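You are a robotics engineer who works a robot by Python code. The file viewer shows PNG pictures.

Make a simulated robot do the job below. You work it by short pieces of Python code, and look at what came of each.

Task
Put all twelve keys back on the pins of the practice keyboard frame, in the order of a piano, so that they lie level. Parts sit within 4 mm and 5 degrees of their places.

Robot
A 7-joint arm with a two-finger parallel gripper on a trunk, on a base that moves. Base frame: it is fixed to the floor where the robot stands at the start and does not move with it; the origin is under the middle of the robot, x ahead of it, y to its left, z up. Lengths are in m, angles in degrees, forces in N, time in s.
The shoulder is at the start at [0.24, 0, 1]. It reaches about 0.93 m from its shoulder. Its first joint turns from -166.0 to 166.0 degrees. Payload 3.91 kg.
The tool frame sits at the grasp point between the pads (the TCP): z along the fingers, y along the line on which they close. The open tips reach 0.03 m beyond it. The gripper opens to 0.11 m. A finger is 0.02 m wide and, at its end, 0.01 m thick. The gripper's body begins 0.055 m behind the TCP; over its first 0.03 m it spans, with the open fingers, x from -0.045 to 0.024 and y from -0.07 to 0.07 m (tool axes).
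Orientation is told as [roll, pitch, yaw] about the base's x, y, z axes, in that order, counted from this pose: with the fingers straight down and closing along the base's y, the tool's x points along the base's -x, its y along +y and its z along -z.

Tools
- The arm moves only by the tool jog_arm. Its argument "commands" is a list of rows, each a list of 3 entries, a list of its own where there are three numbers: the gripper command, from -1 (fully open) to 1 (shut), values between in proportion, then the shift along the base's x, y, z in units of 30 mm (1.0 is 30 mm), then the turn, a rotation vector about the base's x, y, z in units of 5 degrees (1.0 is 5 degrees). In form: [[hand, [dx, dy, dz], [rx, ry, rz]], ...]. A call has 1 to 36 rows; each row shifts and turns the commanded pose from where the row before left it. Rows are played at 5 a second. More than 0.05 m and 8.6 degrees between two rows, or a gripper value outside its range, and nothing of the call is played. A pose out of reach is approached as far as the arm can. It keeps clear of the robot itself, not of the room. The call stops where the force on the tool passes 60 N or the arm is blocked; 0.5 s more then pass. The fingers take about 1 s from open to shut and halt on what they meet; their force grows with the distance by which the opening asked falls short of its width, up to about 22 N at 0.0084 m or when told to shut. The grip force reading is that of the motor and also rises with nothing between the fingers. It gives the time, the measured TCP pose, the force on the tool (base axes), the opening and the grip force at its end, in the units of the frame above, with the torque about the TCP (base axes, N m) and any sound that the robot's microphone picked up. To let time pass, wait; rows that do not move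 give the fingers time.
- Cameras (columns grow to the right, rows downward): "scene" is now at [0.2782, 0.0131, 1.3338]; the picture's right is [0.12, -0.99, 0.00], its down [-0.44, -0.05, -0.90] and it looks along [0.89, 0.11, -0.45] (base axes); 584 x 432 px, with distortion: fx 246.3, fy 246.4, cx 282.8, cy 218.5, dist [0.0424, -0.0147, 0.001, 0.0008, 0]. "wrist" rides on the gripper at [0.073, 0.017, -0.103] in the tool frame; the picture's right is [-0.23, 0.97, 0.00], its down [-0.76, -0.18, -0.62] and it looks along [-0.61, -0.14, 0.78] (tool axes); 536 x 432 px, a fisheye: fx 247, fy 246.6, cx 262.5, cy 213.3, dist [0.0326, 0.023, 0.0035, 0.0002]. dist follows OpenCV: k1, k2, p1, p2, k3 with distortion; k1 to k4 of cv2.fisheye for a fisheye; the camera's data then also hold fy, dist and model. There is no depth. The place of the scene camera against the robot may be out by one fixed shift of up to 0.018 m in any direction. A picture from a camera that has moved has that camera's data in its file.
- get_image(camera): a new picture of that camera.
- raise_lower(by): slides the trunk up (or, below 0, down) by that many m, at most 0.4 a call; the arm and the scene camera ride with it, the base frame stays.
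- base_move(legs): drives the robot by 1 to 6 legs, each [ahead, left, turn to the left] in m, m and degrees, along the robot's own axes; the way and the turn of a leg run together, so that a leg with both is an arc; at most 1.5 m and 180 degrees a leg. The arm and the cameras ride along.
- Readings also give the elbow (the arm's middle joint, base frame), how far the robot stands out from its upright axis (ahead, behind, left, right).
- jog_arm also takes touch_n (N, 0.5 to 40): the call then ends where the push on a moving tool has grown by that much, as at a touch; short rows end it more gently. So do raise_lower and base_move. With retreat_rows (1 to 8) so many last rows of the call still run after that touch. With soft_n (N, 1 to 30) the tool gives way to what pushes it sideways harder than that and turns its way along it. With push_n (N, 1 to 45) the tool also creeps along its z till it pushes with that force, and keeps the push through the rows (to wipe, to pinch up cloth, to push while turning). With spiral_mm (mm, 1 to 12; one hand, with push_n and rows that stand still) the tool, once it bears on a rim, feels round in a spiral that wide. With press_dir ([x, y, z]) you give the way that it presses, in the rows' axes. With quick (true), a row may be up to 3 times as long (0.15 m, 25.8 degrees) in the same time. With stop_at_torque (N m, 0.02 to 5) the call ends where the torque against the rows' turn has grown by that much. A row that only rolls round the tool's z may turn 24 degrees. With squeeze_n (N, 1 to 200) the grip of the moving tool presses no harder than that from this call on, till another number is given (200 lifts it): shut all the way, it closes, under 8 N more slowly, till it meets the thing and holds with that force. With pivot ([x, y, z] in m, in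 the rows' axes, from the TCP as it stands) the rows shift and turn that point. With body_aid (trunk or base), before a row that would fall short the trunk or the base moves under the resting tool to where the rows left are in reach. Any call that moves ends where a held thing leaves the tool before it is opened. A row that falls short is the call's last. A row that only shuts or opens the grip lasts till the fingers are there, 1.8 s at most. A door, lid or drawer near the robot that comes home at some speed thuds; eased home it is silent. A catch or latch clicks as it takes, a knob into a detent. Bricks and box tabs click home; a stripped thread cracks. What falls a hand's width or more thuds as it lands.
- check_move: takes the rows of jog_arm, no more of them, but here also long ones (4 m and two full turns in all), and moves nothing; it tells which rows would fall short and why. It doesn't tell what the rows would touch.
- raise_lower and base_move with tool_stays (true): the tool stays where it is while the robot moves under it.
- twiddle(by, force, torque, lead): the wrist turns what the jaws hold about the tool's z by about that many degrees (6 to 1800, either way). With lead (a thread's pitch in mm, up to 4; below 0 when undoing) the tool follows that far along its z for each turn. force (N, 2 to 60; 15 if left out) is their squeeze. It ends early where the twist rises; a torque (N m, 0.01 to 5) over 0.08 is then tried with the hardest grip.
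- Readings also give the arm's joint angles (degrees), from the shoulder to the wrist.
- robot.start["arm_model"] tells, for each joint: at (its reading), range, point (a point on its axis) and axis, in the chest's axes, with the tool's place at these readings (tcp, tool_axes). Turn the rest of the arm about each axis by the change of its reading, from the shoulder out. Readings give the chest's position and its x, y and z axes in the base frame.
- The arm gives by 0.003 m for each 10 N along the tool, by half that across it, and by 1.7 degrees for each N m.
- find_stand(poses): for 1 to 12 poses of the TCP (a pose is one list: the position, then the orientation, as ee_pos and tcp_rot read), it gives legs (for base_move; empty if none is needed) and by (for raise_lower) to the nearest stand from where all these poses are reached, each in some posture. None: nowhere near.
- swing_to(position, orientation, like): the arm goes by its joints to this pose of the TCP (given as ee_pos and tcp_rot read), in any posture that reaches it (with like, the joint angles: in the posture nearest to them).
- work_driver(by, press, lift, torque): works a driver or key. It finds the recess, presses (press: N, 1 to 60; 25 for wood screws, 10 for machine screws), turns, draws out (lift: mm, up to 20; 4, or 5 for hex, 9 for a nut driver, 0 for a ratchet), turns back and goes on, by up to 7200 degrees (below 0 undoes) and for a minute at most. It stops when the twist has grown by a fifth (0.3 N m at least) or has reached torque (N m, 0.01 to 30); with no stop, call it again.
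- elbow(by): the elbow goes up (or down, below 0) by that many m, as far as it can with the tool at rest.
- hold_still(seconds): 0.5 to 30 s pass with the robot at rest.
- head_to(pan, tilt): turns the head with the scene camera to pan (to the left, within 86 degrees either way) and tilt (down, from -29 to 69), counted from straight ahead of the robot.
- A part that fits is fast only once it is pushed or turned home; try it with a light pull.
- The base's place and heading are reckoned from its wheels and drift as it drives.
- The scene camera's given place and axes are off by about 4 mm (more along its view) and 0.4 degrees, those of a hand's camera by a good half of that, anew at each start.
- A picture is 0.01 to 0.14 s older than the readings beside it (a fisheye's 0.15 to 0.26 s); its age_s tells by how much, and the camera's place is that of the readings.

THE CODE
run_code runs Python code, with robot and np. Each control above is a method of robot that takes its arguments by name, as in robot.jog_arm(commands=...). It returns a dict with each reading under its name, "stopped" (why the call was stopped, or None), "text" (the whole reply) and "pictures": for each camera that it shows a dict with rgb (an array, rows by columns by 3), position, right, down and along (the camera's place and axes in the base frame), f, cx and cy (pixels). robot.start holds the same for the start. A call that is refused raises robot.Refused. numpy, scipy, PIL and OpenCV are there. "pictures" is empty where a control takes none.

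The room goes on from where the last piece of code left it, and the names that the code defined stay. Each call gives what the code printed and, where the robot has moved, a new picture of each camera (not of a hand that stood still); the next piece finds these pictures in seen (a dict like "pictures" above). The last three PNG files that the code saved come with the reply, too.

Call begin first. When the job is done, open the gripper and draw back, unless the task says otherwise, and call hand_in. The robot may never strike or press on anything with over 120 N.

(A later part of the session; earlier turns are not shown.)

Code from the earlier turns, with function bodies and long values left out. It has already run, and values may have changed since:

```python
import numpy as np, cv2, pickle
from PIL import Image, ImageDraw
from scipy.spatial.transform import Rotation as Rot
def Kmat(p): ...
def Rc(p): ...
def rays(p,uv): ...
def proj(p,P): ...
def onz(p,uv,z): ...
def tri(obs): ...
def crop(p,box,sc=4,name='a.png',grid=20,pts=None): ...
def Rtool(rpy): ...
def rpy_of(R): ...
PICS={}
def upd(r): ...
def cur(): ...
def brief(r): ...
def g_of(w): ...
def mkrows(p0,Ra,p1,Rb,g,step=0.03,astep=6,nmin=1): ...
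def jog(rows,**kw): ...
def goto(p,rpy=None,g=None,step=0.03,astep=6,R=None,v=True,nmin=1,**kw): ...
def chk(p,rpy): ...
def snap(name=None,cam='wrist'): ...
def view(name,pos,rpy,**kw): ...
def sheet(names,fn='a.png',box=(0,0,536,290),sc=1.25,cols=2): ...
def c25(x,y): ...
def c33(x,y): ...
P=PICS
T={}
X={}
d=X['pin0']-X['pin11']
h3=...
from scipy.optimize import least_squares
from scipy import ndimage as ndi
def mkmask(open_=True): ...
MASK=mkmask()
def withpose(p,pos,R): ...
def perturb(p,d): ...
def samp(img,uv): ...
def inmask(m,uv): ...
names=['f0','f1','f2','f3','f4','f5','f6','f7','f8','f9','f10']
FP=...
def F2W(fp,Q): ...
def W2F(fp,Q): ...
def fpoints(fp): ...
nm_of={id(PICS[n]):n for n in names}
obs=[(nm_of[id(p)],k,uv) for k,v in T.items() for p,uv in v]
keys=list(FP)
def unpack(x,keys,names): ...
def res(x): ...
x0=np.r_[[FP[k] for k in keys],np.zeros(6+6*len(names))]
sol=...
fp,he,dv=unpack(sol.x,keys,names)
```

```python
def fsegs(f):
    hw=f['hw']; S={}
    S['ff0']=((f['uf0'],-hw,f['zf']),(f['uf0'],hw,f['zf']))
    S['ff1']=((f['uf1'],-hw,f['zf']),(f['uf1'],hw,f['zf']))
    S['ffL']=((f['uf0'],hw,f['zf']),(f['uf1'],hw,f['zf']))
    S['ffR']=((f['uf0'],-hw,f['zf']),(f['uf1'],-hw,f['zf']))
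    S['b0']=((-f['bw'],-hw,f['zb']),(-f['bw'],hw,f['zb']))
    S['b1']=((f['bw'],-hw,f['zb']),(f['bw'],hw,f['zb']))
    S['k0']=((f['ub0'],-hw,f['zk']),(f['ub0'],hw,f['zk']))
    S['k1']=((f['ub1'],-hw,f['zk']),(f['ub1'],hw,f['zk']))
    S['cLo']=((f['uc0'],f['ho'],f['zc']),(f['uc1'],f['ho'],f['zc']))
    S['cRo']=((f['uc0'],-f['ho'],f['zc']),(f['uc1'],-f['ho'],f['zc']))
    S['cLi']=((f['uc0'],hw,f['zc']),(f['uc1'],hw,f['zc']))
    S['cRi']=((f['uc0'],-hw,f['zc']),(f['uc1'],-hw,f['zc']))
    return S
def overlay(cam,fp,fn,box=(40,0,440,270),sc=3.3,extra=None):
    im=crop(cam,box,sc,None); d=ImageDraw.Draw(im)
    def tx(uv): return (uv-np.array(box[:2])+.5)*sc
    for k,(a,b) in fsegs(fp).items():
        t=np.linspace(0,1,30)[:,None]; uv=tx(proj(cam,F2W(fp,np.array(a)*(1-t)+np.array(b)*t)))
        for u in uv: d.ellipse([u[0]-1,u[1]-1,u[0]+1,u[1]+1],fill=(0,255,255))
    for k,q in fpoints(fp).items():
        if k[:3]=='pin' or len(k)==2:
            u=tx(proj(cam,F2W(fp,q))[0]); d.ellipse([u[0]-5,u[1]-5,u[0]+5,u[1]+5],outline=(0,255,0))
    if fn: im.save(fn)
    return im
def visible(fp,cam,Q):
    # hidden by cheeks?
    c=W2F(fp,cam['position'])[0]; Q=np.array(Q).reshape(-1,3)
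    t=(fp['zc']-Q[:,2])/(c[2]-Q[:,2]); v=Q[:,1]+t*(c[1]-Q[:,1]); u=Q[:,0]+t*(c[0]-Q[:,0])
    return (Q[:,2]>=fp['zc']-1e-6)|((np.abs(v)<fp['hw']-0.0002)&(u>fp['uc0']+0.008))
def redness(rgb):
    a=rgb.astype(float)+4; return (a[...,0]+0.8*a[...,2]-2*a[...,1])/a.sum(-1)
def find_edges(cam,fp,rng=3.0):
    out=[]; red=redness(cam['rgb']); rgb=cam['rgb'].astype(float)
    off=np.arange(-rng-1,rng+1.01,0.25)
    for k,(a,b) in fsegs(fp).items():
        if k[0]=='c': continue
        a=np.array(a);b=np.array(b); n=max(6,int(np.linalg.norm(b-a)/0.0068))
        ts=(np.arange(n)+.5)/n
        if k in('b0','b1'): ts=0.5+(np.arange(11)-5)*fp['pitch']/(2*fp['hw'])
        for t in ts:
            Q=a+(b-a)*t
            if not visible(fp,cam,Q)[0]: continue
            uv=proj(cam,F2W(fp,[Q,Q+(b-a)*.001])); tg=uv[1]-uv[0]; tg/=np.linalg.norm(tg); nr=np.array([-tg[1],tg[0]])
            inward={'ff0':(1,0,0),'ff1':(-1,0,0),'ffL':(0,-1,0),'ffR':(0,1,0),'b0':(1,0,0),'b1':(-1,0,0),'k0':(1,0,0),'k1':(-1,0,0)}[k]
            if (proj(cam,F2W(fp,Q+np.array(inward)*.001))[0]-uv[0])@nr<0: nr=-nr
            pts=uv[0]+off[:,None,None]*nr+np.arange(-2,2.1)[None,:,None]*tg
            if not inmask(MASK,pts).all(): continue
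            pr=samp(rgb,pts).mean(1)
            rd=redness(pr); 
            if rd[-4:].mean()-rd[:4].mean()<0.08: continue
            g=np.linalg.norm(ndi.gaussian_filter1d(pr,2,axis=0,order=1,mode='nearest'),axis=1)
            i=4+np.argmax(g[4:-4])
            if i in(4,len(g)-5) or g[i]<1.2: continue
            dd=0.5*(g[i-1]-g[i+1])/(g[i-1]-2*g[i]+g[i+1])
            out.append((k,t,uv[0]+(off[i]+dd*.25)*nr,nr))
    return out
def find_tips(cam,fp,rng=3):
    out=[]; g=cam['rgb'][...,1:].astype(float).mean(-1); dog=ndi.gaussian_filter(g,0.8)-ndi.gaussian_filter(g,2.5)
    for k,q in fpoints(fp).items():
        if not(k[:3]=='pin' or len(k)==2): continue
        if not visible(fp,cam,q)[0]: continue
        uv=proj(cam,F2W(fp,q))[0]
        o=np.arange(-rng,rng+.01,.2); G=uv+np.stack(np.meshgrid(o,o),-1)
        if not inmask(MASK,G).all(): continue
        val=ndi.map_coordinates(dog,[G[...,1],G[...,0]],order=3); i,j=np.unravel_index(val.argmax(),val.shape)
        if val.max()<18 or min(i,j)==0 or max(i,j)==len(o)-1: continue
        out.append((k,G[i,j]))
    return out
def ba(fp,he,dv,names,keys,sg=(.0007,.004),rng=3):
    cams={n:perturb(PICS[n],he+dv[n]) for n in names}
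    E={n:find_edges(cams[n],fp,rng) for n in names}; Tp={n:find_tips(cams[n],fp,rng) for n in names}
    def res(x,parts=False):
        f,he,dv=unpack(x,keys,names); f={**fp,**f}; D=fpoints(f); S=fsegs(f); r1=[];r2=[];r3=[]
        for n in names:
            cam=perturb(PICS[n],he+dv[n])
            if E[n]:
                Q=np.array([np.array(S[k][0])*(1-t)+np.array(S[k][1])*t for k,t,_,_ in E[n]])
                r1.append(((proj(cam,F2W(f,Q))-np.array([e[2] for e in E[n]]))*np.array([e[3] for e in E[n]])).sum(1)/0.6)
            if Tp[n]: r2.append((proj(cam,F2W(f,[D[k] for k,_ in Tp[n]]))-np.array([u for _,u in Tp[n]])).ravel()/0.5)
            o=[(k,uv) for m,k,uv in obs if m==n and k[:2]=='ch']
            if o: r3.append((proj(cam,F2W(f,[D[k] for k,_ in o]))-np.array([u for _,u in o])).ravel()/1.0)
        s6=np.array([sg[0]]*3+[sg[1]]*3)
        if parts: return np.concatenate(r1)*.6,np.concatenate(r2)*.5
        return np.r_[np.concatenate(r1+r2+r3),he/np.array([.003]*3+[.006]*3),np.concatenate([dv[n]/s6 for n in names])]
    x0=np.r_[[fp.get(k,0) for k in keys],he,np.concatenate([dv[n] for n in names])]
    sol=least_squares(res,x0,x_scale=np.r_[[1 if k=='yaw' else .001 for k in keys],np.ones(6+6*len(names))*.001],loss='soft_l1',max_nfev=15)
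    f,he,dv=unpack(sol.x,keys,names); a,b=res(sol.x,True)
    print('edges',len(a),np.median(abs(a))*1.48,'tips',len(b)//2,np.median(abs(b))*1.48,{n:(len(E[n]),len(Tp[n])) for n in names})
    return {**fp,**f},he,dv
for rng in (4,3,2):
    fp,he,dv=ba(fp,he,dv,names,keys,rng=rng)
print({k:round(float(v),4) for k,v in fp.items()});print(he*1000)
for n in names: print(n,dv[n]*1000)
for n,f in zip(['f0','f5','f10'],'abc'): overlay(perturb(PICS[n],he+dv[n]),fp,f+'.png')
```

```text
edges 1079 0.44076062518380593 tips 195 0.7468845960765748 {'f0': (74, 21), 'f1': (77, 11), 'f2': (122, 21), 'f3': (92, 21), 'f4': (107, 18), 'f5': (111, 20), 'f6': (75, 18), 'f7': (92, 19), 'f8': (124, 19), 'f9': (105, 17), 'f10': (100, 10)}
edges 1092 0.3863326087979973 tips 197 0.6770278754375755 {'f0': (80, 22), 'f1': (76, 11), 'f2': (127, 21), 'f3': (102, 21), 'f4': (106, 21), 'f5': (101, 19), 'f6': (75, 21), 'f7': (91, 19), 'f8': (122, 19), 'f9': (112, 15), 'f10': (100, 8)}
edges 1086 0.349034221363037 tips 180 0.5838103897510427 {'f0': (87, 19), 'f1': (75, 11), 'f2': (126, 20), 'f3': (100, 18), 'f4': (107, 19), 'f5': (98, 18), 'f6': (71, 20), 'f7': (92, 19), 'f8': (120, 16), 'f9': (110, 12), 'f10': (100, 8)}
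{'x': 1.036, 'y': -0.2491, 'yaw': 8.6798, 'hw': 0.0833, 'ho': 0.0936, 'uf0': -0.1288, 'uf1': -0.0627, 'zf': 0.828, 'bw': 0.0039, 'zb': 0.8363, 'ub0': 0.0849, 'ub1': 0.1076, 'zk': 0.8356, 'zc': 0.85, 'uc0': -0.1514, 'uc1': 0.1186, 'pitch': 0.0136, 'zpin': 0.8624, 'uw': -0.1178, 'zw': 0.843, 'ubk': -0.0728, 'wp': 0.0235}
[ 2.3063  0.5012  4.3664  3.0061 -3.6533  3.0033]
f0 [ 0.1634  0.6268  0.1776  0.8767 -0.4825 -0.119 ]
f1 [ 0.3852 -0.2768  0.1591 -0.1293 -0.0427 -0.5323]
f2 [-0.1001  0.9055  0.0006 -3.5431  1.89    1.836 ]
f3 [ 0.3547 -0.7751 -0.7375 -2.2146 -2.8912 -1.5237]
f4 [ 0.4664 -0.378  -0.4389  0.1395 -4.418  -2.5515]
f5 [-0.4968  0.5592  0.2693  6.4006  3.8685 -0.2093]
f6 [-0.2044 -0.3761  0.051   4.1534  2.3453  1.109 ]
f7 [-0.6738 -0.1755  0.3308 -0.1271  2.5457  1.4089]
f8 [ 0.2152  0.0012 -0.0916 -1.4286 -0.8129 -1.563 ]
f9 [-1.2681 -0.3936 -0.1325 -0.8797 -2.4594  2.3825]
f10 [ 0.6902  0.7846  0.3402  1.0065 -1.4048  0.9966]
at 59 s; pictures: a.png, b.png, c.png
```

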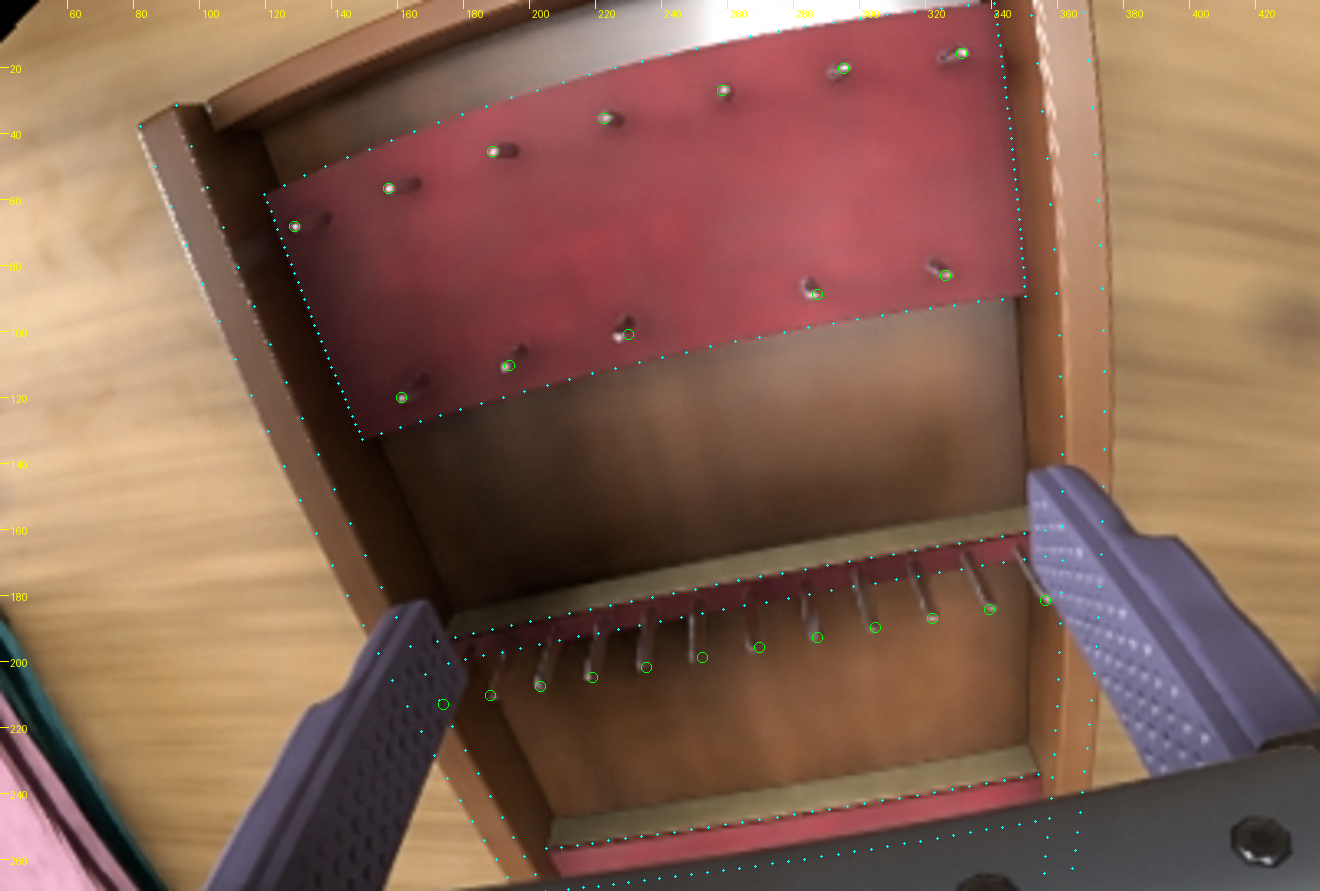

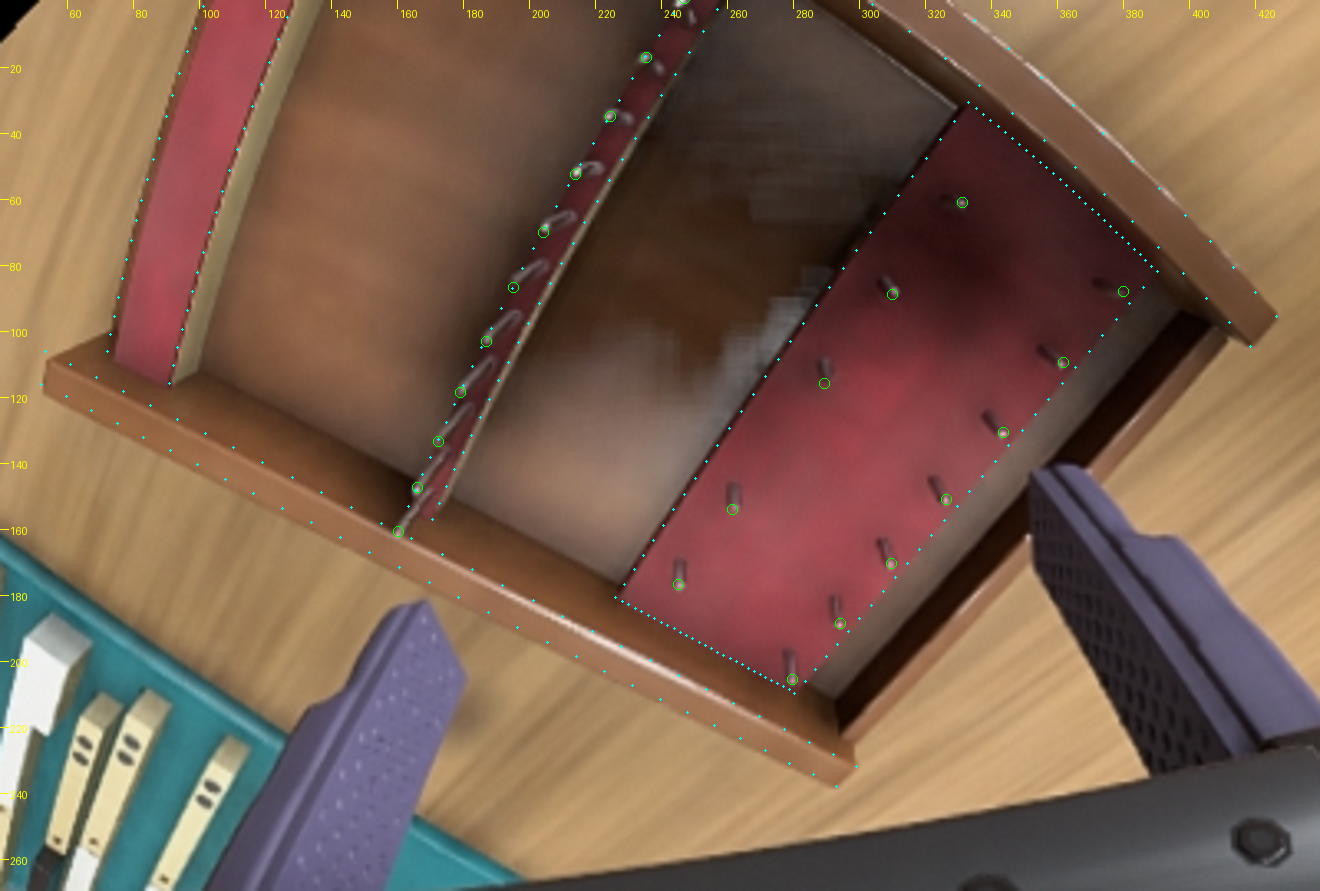

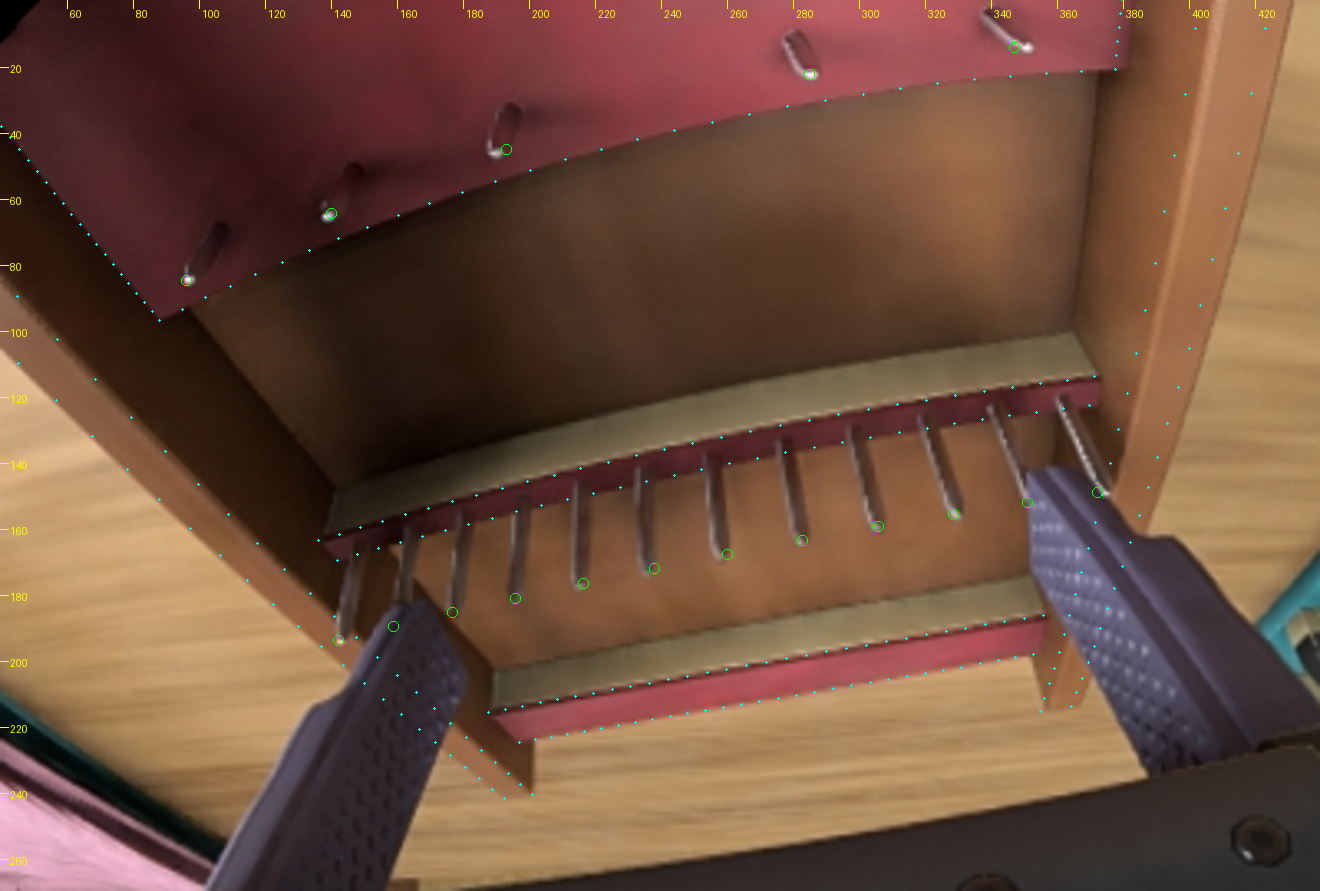

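```python
wp=0.0235
vlay=np.r_[3.5*wp-(np.arange(5)+.5)*3*wp/5, 0.5*wp-(np.arange(7)+.5)*4*wp/7]
fp['pitch']=0.0137
for i in range(12): fp['dv%d'%i]=vlay[i]-(5.5-i)*0.0137
keys2=[k for k in keys if k!='pitch']+['dv%d'%i for i in range(12)]
for rng in (3,2,2):
    fp,he,dv=ba(fp,he,dv,names,keys2,rng=rng)
print({k:round(float(v),4) for k,v in fp.items() if k[:2]!='dv'});print(he*1000)
vm=np.array([fpoints(fp)['pin%d'%i][1] for i in range(12)]); print(vm*1000,(vm-vlay)*1000)
for n in names: print(n,dv[n]*1000)
overlay(perturb(PICS['f10'],he+dv['f10']),fp,'a.png')
```

```text
edges 1099 0.3984046443211156 tips 203 0.2597132824861808 {'f0': (78, 22), 'f1': (76, 13), 'f2': (130, 21), 'f3': (102, 21), 'f4': (106, 21), 'f5': (110, 19), 'f6': (71, 21), 'f7': (93, 19), 'f8': (122, 19), 'f9': (112, 18), 'f10': (99, 9)}
edges 1087 0.37071217325611 tips 207 0.27055456700691444 {'f0': (84, 22), 'f1': (75, 13), 'f2': (127, 22), 'f3': (101, 21), 'f4': (107, 21), 'f5': (98, 19), 'f6': (74, 22), 'f7': (91, 19), 'f8': (120, 19), 'f9': (110, 18), 'f10': (100, 11)}
edges 1087 0.3670016779574563 tips 207 0.2828042249168158 {'f0': (83, 22), 'f1': (75, 13), 'f2': (126, 22), 'f3': (101, 21), 'f4': (107, 21), 'f5': (100, 19), 'f6': (75, 22), 'f7': (91, 19), 'f8': (119, 19), 'f9': (110, 18), 'f10': (100, 11)}
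{'x': 1.0356, 'y': -0.2477, 'yaw': 8.771, 'hw': 0.0828, 'ho': 0.0931, 'uf0': -0.1284, 'uf1': -0.0625, 'zf': 0.8289, 'bw': 0.0038, 'zb': 0.8369, 'ub0': 0.0843, 'ub1': 0.1069, 'zk': 0.8367, 'zc': 0.8512, 'uc0': -0.1508, 'uc1': 0.1172, 'pitch': 0.0137, 'zpin': 0.8625, 'uw': -0.1175, 'zw': 0.8437, 'ubk': -0.0726, 'wp': 0.0234}
[ 2.4779  0.1488  4.2963  1.0662 -2.4345  3.5658]
[ 74.8767  61.0614  46.6916  32.5142  18.7603   4.1709  -9.3462 -22.3186 -35.2845 -48.3126 -61.1343 -74.7963] [-0.3233 -0.0386 -0.3084 -0.3858 -0.0397 -0.8648 -0.9534 -0.4972 -0.0345  0.366   0.9728  0.7395]
f0 [0.439  0.6283 0.0366 1.1222 0.7992 0.9602]
f1 [ 0.2912 -0.1123 -0.0571  2.088   2.5497 -0.0895]
f2 [ 0.1843  0.8066  0.0714 -2.9816  3.1883  1.8012]
f3 [ 0.2449 -0.6307 -0.5902 -3.6901 -0.7137 -0.584 ]
f4 [ 0.2259 -0.014  -0.154  -2.1063 -4.2758 -2.7352]
f5 [-0.4842  0.1725  0.3231  1.4287 -0.5103 -0.1905]
f6 [ 0.3643 -0.4598  0.0453  1.9872 -5.1171 -1.7136]
f7 [-1.054  -0.3369  0.2675  2.2409  3.3591  2.9877]
f8 [-0.1302  0.1175 -0.3685  2.6963 -2.7219 -2.282 ]
f9 [-0.4895 -0.1829 -0.0754 -0.6354 -1.7579  1.7162]
f10 [ 0.0261  0.1938  0.7069 -2.6116  2.5314  1.6032]
at 59 s; pictures: a.png
```

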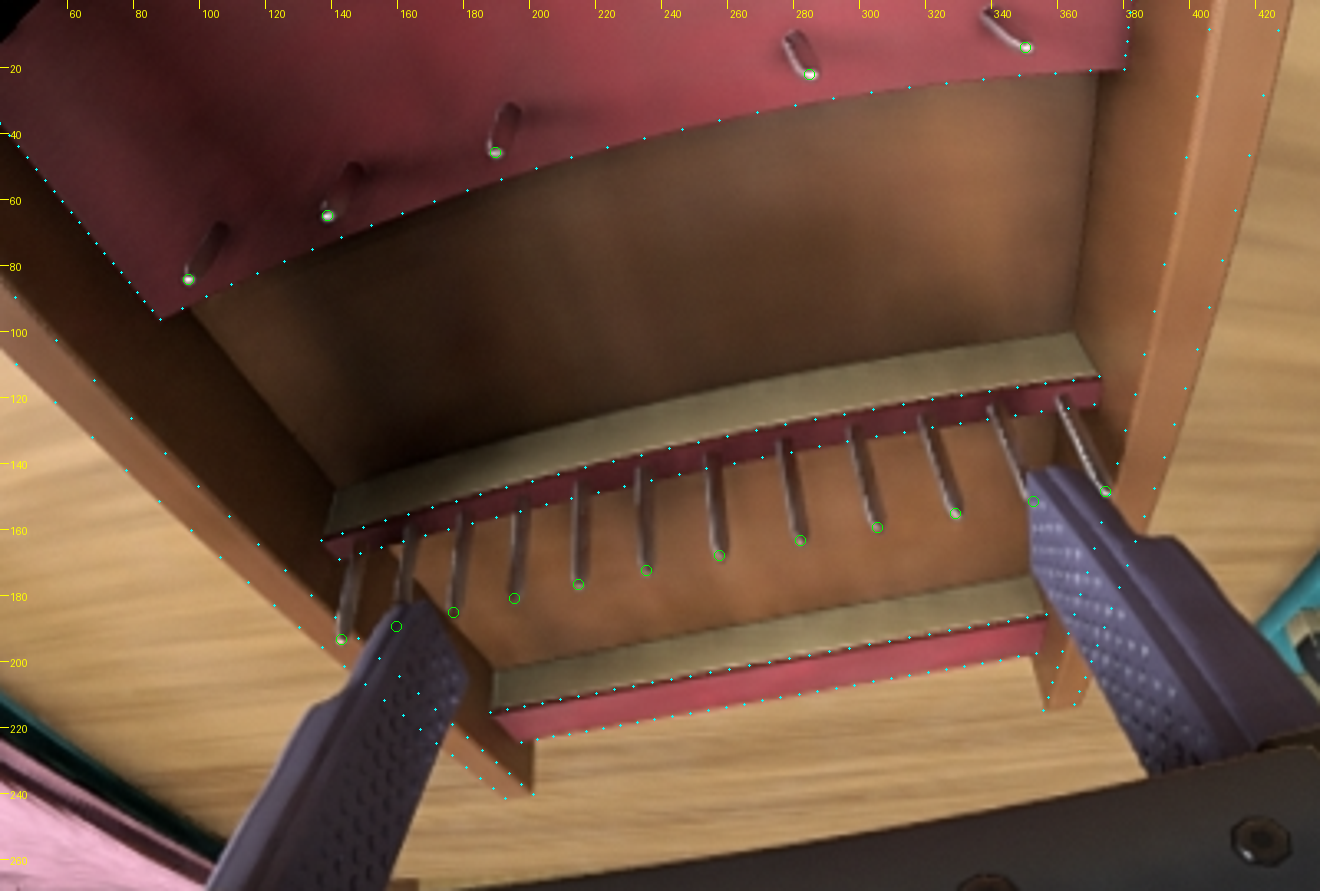

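```python
pickle.dump((fp,he,dv),open('fit0.pkl','wb'))
r=goto([1.0,-0.1,0.96],[0,0,0])
kn=[]
for i,x in enumerate([1.27,1.20,1.13,1.06,0.99,0.92]):
    if view('k%d'%i,[x,0.14,0.90],[0,0,12]) is not None: kn.append('k%d'%i)
sheet(kn[:2],'a.png',box=(60,0,500,200),sc=3,cols=1);sheet(kn[2:4],'b.png',box=(60,0,500,200),sc=3,cols=1);sheet(kn[4:],'c.png',box=(60,0,500,200),sc=3,cols=1)
```

```text
t 62.0 pos [1.0003, -0.1003, 0.9594] rot [-0.3, 0.0, -0.2] F [0.0, 0.2, 0.1] M [-0.02, 0.02, 0.0] w 0.11 ff 0.1 | stop: None
    q [76.7, 105.3, -66.4, 131.9, 117.0, -96.6, 60.0] elb [0.7917, -0.392, 1.1075] chest [0.5833, -0.064, 0.9995] []
k0 [1.2683, 0.1395, 0.8991] [0.1, 0.0, 11.7] [16.6, 102.2, -90.4, 70.6, 101.6, -93.7, 42.5] [1.0301, -0.1303, 1.0724]
k1 [1.2004, 0.14, 0.9009] [0.1, 0.1, 12.2] [23.5, 103.9, -88.8, 88.3, 103.8, -91.6, 52.8] [1.0184, -0.1715, 1.0917]
k2 [1.1286, 0.1408, 0.8996] [-0.2, -0.2, 12.2] [28.4, 105.3, -86.2, 103.4, 105.5, -90.0, 63.2] [1.0023, -0.2017, 1.0945]
k3 [1.0616, 0.1407, 0.8996] [0.0, 0.1, 11.7] [31.7, 106.7, -83.9, 115.7, 107.8, -88.2, 72.8] [0.9949, -0.2129, 1.1052]
k4 [0.9891, 0.1401, 0.9003] [0.0, 0.1, 12.4] [33.2, 107.9, -80.5, 127.2, 110.0, -86.5, 82.5] [0.9873, -0.2218, 1.1166]
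k5 [0.9218, 0.1395, 0.9005] [0.0, -0.2, 11.8] [31.8, 107.0, -75.9, 137.1, 111.6, -86.9, 94.9] [0.9914, -0.2192, 1.1142]
at 74 s; pictures: scene, wrist, a.png, b.png, c.png
```

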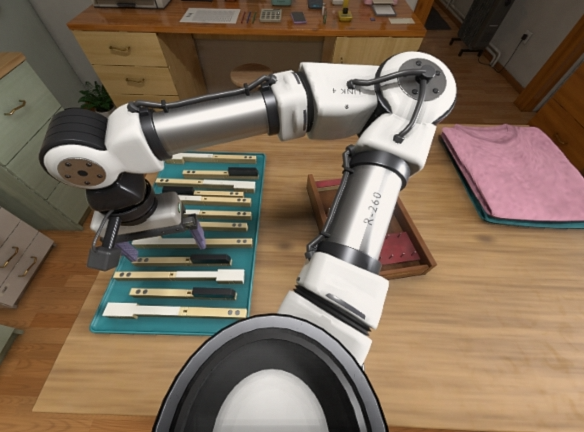

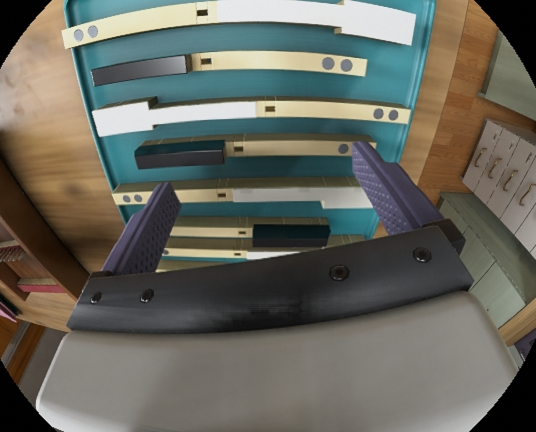

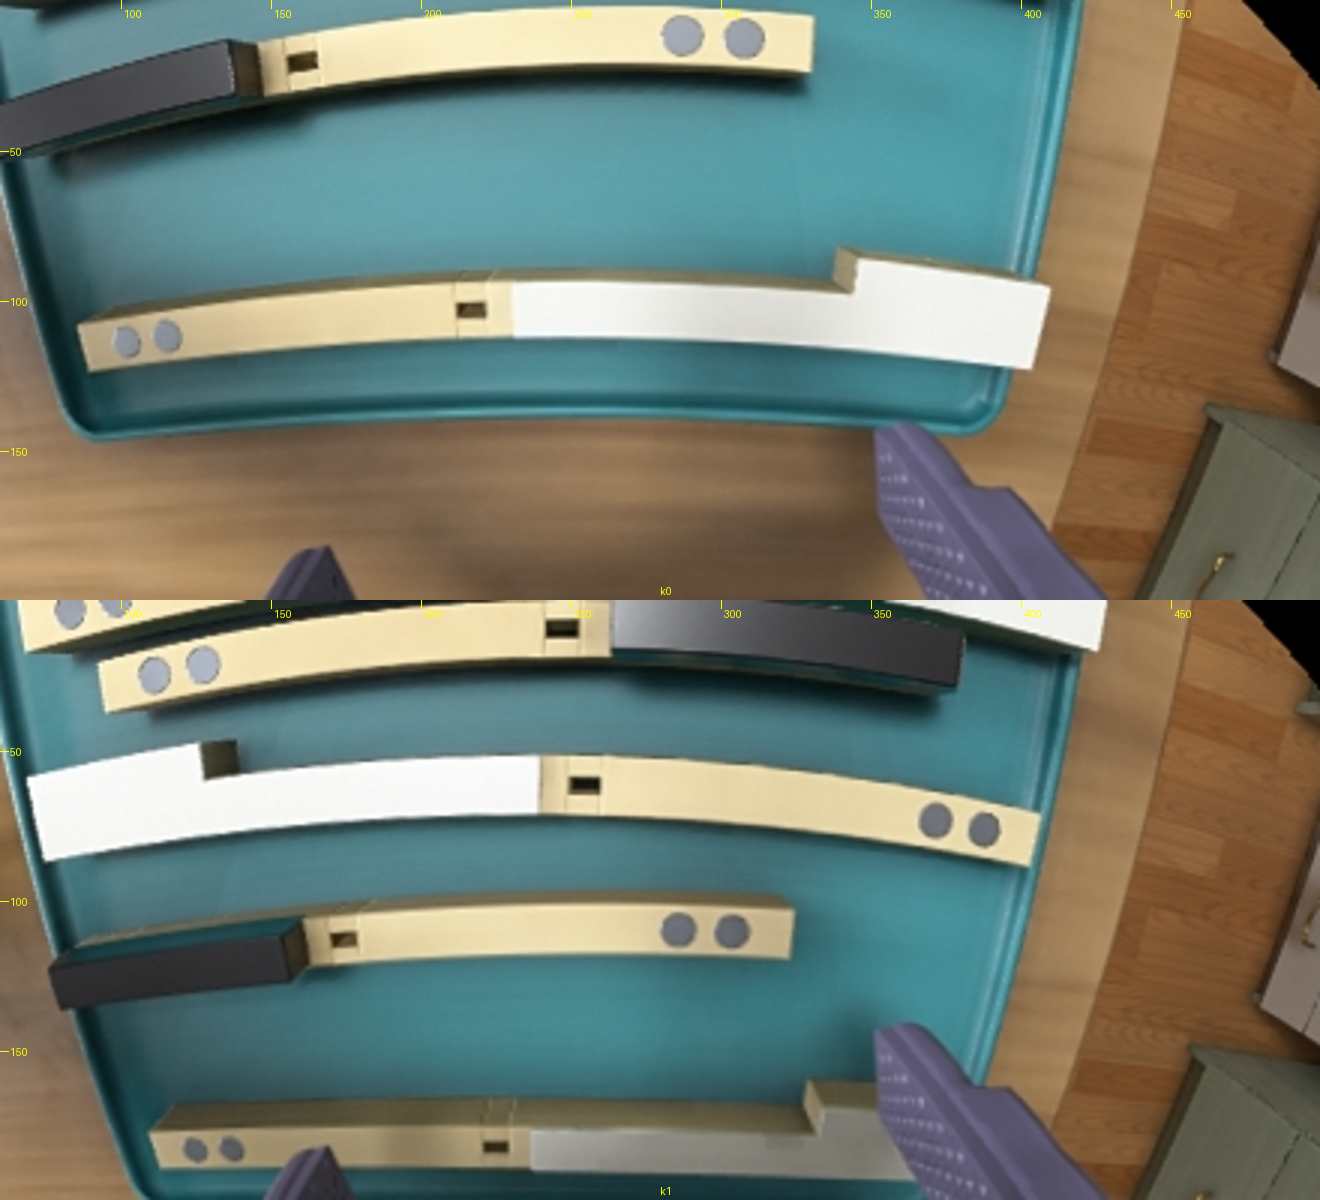

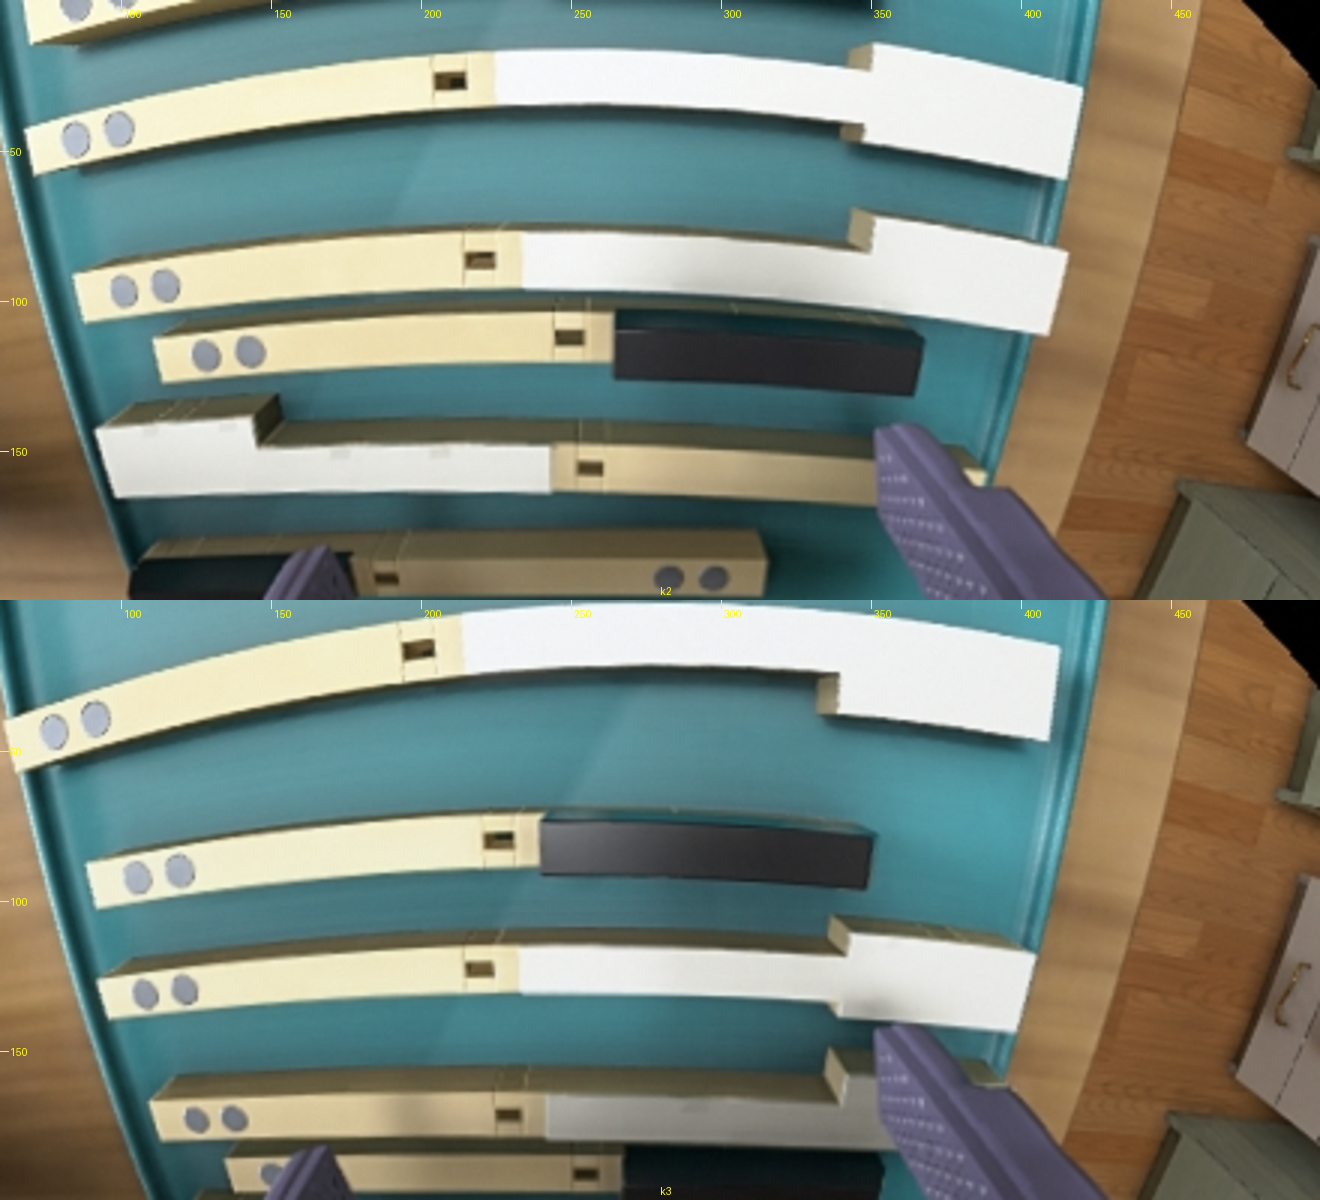

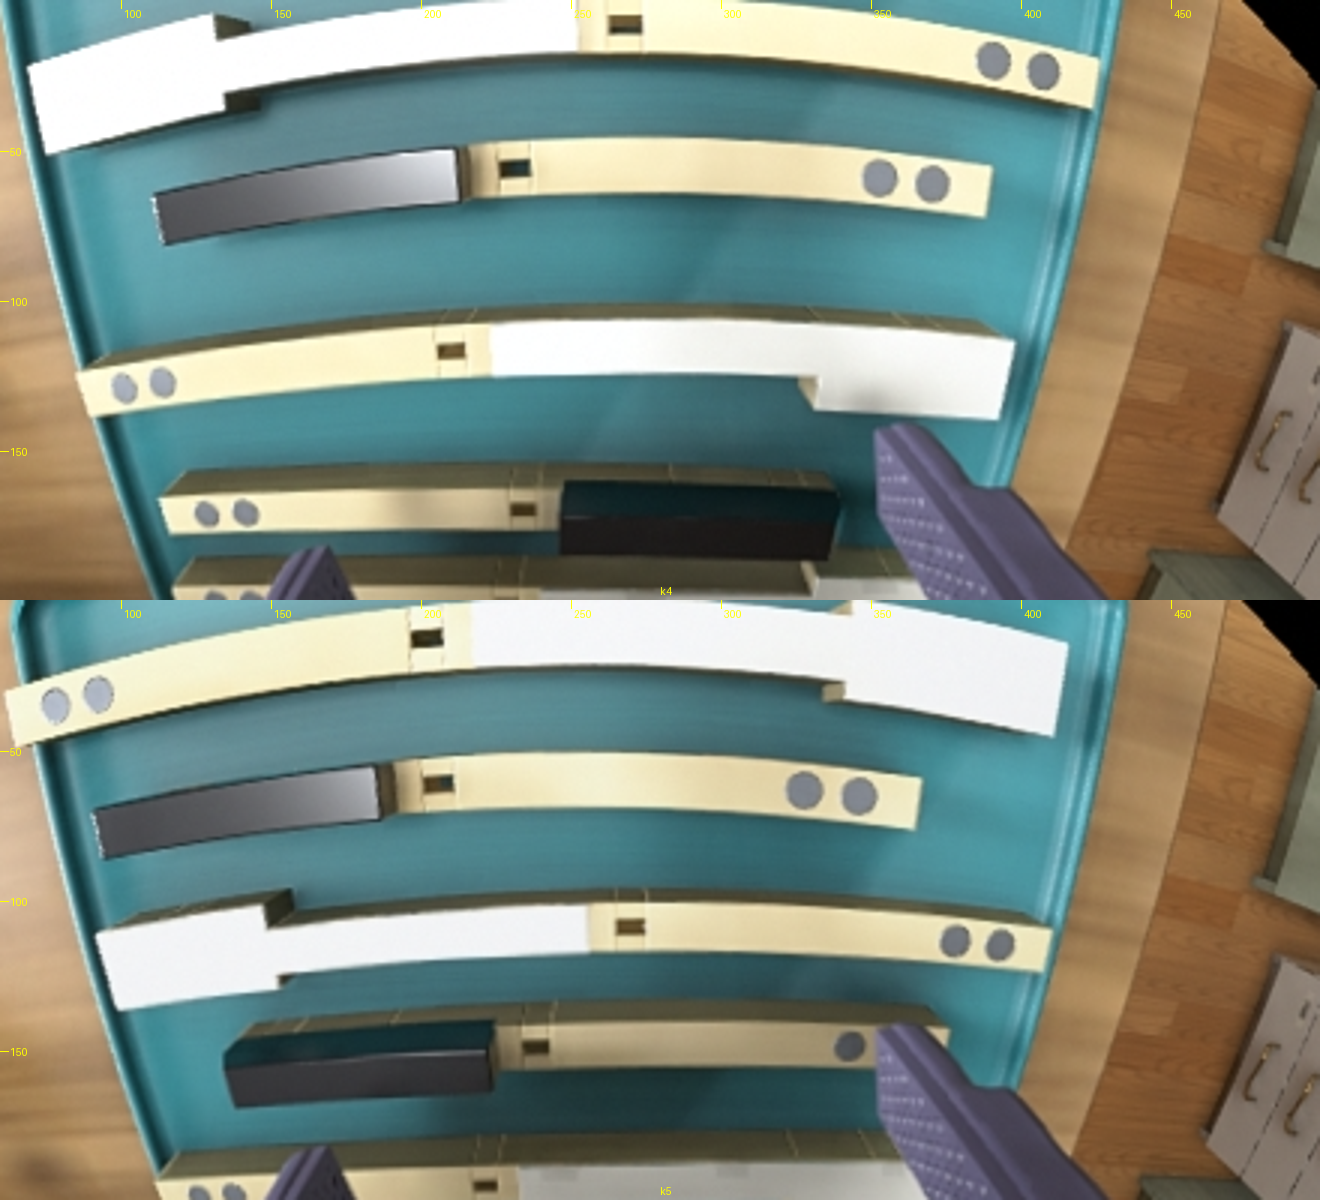

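```python
def cal(p): 
    return perturb(p,he)
def c3(x,y): return np.array([x/3-.5+60,(y%600)/3-.5])
C={n:cal(PICS[n]) for n in kn}
for o in ([('k0',471,310),('k1',496,1147)],[('k0',303,61),('k1',344,940),('k2',386,579)],[('k1',585,785),('k2',590,468)],[('k1',561,629),('k2',569,337),('k3',586,1174)],
          [('k2',450,81),('k3',480,969)],[('k3',419,650),('k4',451,351),('k5',485,1186)],[('k4',515,168),('k5',536,1046)],[('k4',626,23),('k5',630,927)],
          [('k0',1049,286),('k0',1049,286)][:0]+[('k0',126,342),('k1',196,1150)],[('k3',1059,648),('k4',1014,340)],[('k4',153,196),('k5',226,1069)],[('k4',457,149),('k5',489,1048)],[('k2',615,379),('k1',612,644)],
          [('k0',835,250),('k1',807,1081)],[('k3',829,915),('k2',850,47)],[('k4',189,470),('k3',110,848)]):
    X_,e=tri([(C[n],c3(x,y)) for n,x,y in o]); print(X_,np.array(e).ravel())
def rect(cam,z,o,ang,ur,vr,res=0.00025):
    # u along ang -> image right, v (left of u) -> image up
    u=np.arange(ur[0],ur[1],res); v=np.arange(vr[1],vr[0],-res); U,V=np.meshgrid(u,v); a=np.radians(ang)
    Pw=np.c_[(o[0]+np.cos(a)*U-np.sin(a)*V).ravel(),(o[1]+np.sin(a)*U+np.cos(a)*V).ravel(),np.full(U.size,z)]
    uv=proj(cam,Pw).reshape(*U.shape,2).astype(np.float32)
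    return cv2.remap(cam['rgb'],uv[...,0],uv[...,1],cv2.INTER_CUBIC)
```

```text
[1.2341 0.1104 0.8213] [-0.  0.  0. -0.]
[1.1714 0.0786 0.8244] [-0.9 -0.3 -0.   0.7  0.7 -0.5]
[1.138  0.1387 0.8265] [-0.2  0.   0.2 -0. ]
[1.1038 0.135  0.8254] [ 0.3 -0.   0.4  0.  -0.6  0. ]
[1.0435 0.112  0.8247] [ 0.5 -0.  -0.5  0.1]
[0.9675 0.1038 0.8196] [-1.2 -0.2  0.   0.6  0.8 -0.4]
[0.9235 0.1223 0.8204] [-0.6  0.   0.5 -0.1]
[0.8921 0.1473 0.8217] [-0.8  0.   0.7 -0. ]
[1.2299 0.016  0.8224] [ 0.3 -0.1 -0.3  0.1]
[0.961  0.2497 0.8186] [-0.5 -0.1  0.4  0.1]
[0.9178 0.0406 0.8339] [-0.1  0.   0.1 -0. ]
[0.9181 0.112  0.8328] [-0.5  0.   0.4 -0.1]
[1.1092 0.1452 0.8418] [-0.1  0.   0.1 -0. ]
[1.2231 0.2015 0.8033] [-0.1 -0.   0.1  0. ]
[1.0343 0.2006 0.8103] [ 0.1  0.  -0.1 -0. ]
[1.0007 0.0093 0.8059] [-1.9  0.8  2.2 -0.8]
at 74 s; pictures: none, as the robot has not moved
```

```python
zk=0.8225
# hole pixel (best view), lead pixel(outer)
KD={1:('k5',(427,638),(56,706),'W'),2:('k5',(438,783),(859,796),'B'),3:('k5',(630,927),(1000,945),'W'),4:('k4',(515,168),(932,184),'B'),
    5:('k4',(451,351),(124,388),'W'),6:('k3',(499,840),(137,878),'B'),7:('k2',(450,81),(76,139),'W'),8:('k2',(480,260),(124,291),'W'),
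    9:('k2',(569,337),(206,355),'B'),10:('k1',(585,785),(984,829),'W'),11:('k1',(344,940),(732,931),'B'),12:('k0',(471,310),(126,342),'W')}
KEY={}; strips=[]
for k,(n,h,l,t) in KD.items():
    H,L=onz(C[n],[c3(*h),c3(*l)],zk); ang=np.degrees(np.arctan2(*(L-H)[1::-1]))
    KEY[k]=dict(H=H,ang=ang,t=t); print(k,t,H,round(ang,1),round(np.linalg.norm(L-H),4))
    if t=='W' or k in(2,9):
        im=Image.fromarray(rect(C[n],zk,H,ang,(-0.15,0.13),(-0.018,0.018),0.0002)); d=ImageDraw.Draw(im)
        d.text((3,3),'%d'%k,fill=(255,0,0))
        for u in range(-150,130,10): d.line([(u+150)*5,170,(u+150)*5,180],fill=(255,0,0)); d.text(((u+150)*5+2,168),str(u),fill=(255,0,0))
        strips.append(np.array(im))
Image.fromarray(np.vstack(strips[:5])).save('a.png');Image.fromarray(np.vstack(strips[5:])).save('b.png')
```

```text
1 W [0.8223 0.1049 0.8225] -92.2 0.0945
2 B [0.855  0.1044 0.8225] 87.7 0.0955
3 W [0.8919 0.1467 0.8225] 89.5 0.0957
4 B [0.9234 0.1229 0.8225] 89.8 0.0951
5 W [0.9662 0.1045 0.8225] -90.0 0.0947
6 B [1.0128 0.1194 0.8225] -92.2 0.0949
7 W [1.0434 0.1113 0.8225] -92.3 0.0948
8 W [1.0847 0.1148 0.8225] -92.8 0.0949
9 B [1.1046 0.1345 0.8225] -92.3 0.0948
10 W [1.1383 0.1387 0.8225] 87.0 0.0951
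11 B [1.1713 0.078  0.8225] 88.9 0.095
12 W [1.2338 0.1106 0.8225] -92.3 0.095
at 74 s; pictures: a.png, b.png
```

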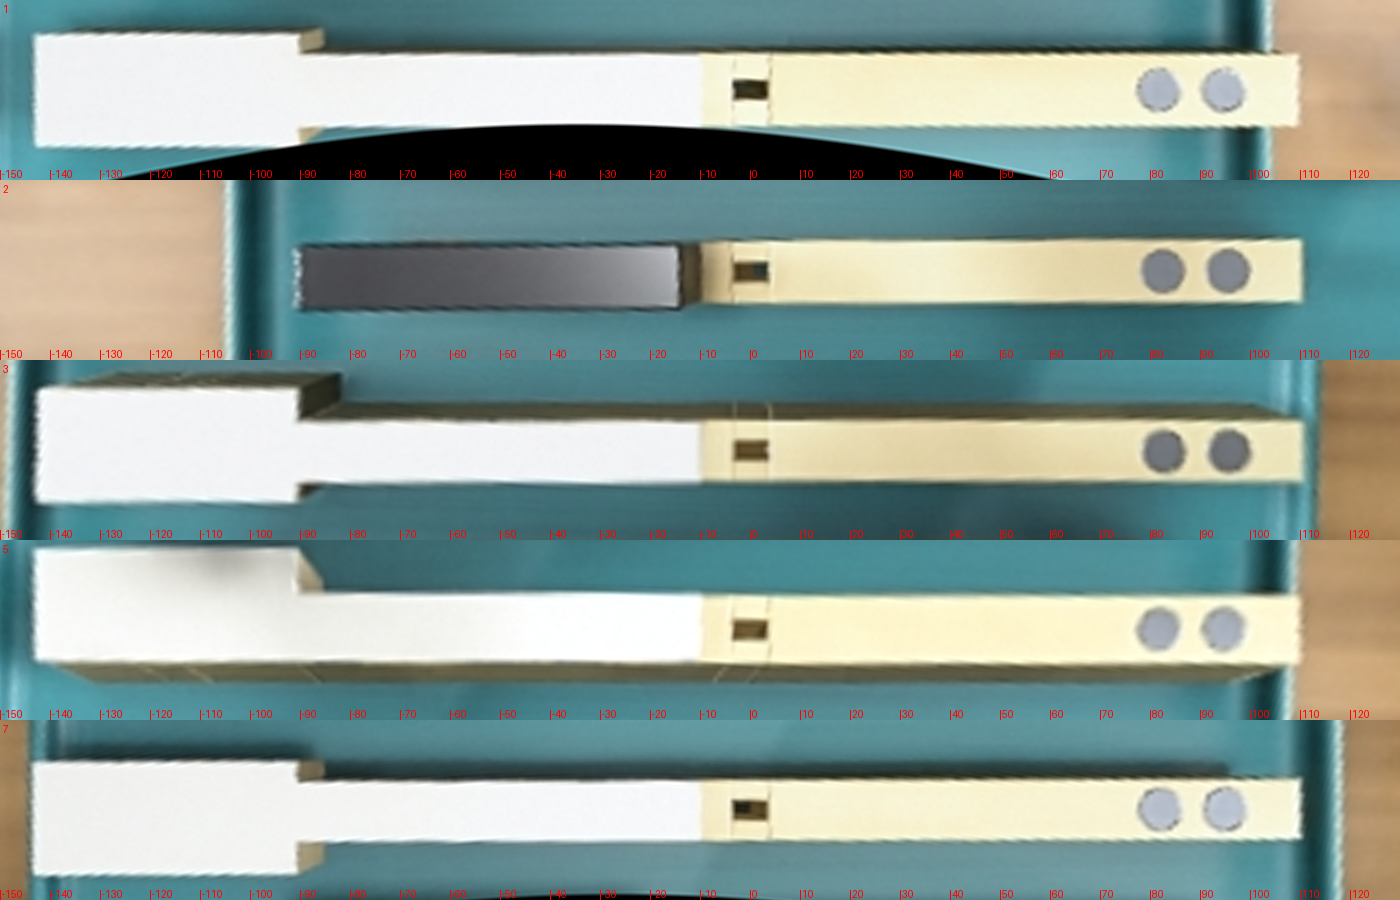

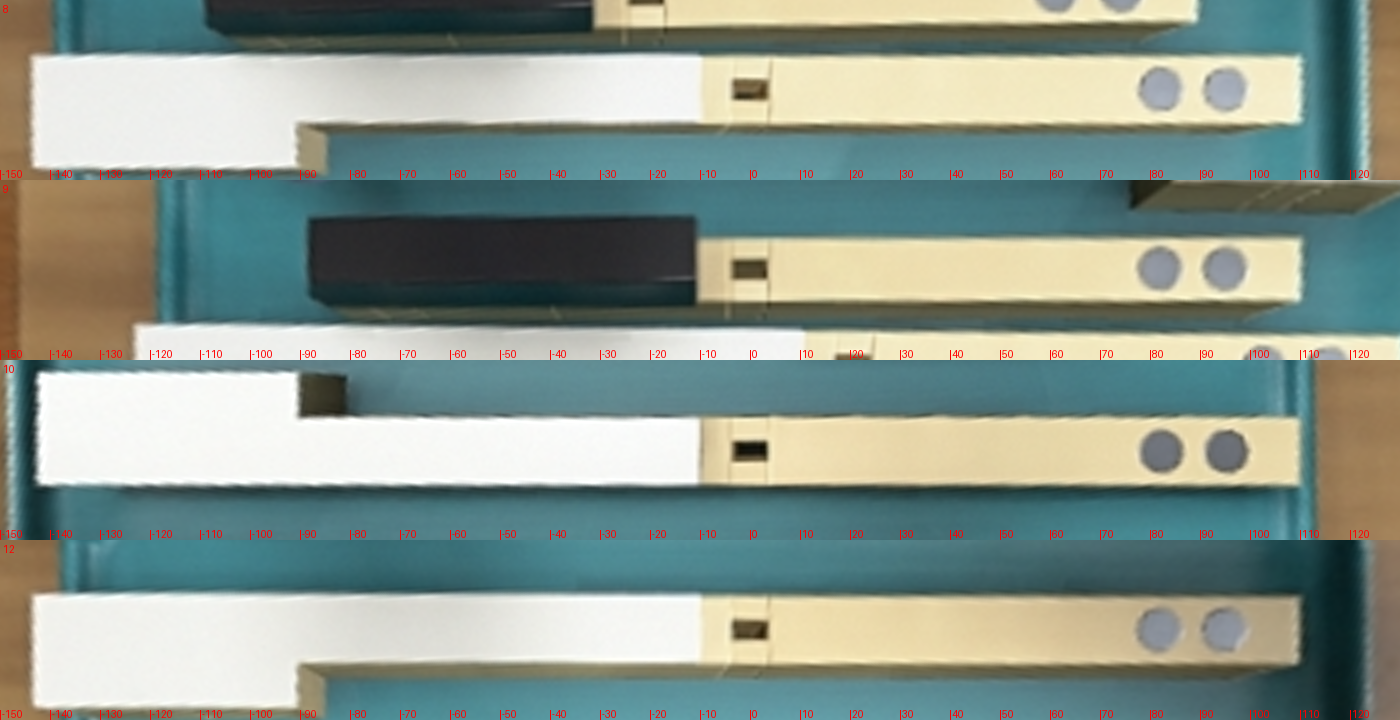

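```python
def vedges(cam,k,u0,u1,z=zk):
    K=KEY[k]; res=0.00005
    im=rect(cam,z,K['H'],K['ang'],(u0,u1),(-0.02,0.02),res).astype(float)
    if (im.sum(-1)==0).mean()>0.3: return None
    pr=im[...,0].mean(1); pr=(pr/255)**1.0
    v=0.02-np.arange(len(pr))*res
    g=ndi.gaussian_filter1d(pr,4,order=1)
    c=np.argmin(abs(v)); 
    i=np.argmax(g[:c-60]); j=c+60+np.argmin(g[c+60:])
    def cen(i,s):
        w=np.clip(s*g[i-20:i+21],0,None)**2; return (w*v[i-20:i+21]).sum()/w.sum()
    try: return cen(i,1)*1000,cen(j,-1)*1000
    except Exception: return None
for k,ns in {1:['k5'],3:['k5','k4'],7:['k2','k3'],5:['k3','k4'],10:['k1','k2'],8:['k2','k3'],12:['k0','k1']}.items():
    for n in ns:
        cam=C[n]
        hd=vedges(cam,k,-0.112,-0.095); tl=vedges(cam,k,-0.078,-0.06); t2=vedges(cam,k,-0.035,-0.015); t3=vedges(cam,k,0.015,0.04)
        if None in (hd,tl,t2,t3): print(k,n,hd,tl,t2,t3); continue
        print(k,n,'head w %.2f  tail w %.2f %.2f %.2f  ratio %.3f  tail off %.2f'%(hd[0]-hd[1],tl[0]-tl[1],t2[0]-t2[1],t3[0]-t3[1],(tl[0]-tl[1])/(hd[0]-hd[1]),(sum(tl)-sum(hd))/2))
```

```text
1 k5 (np.float64(11.36790693471703), np.float64(-11.392883205892748)) (np.float64(7.319219255334979), np.float64(-7.458221286580228)) None (np.float64(7.408106874213282), np.float64(-7.14565490116103))
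3 k5 head w 22.86  tail w 12.46 12.59 12.17  ratio 0.545  tail off -1.31
3 k4 (np.float64(12.08987784113722), np.float64(-10.602484856228523)) (np.float64(5.577812754468124), np.float64(-6.55404642897108)) None None
7 k2 head w 22.77  tail w 12.04 22.80 12.10  ratio 0.529  tail off 1.32
7 k3 head w 22.81  tail w 12.10 12.68 12.04  ratio 0.530  tail off 1.36
5 k3 (np.float64(17.614522261995166), np.float64(-5.06331449735174)) None None (np.float64(8.634961129233401), np.float64(-4.92738416448493))
5 k4 head w 22.93  tail w 13.90 13.92 13.57  ratio 0.606  tail off -4.64
10 k1 head w 22.56  tail w 13.55 13.49 13.50  ratio 0.601  tail off -4.49
10 k2 head w 22.96  tail w 14.04 13.83 13.65  ratio 0.612  tail off -4.66
8 k2 head w 22.80  tail w 13.67 13.83 13.62  ratio 0.600  tail off 4.52
8 k3 head w 23.73  tail w 14.66 13.82 13.64  ratio 0.618  tail off 4.70
12 k0 head w 22.93  tail w 13.74 13.70 13.48  ratio 0.599  tail off 4.47
12 k1 head w 23.20  tail w 13.99 13.84 13.90  ratio 0.603  tail off 4.33
at 74 s; pictures: none, as the robot has not moved
```

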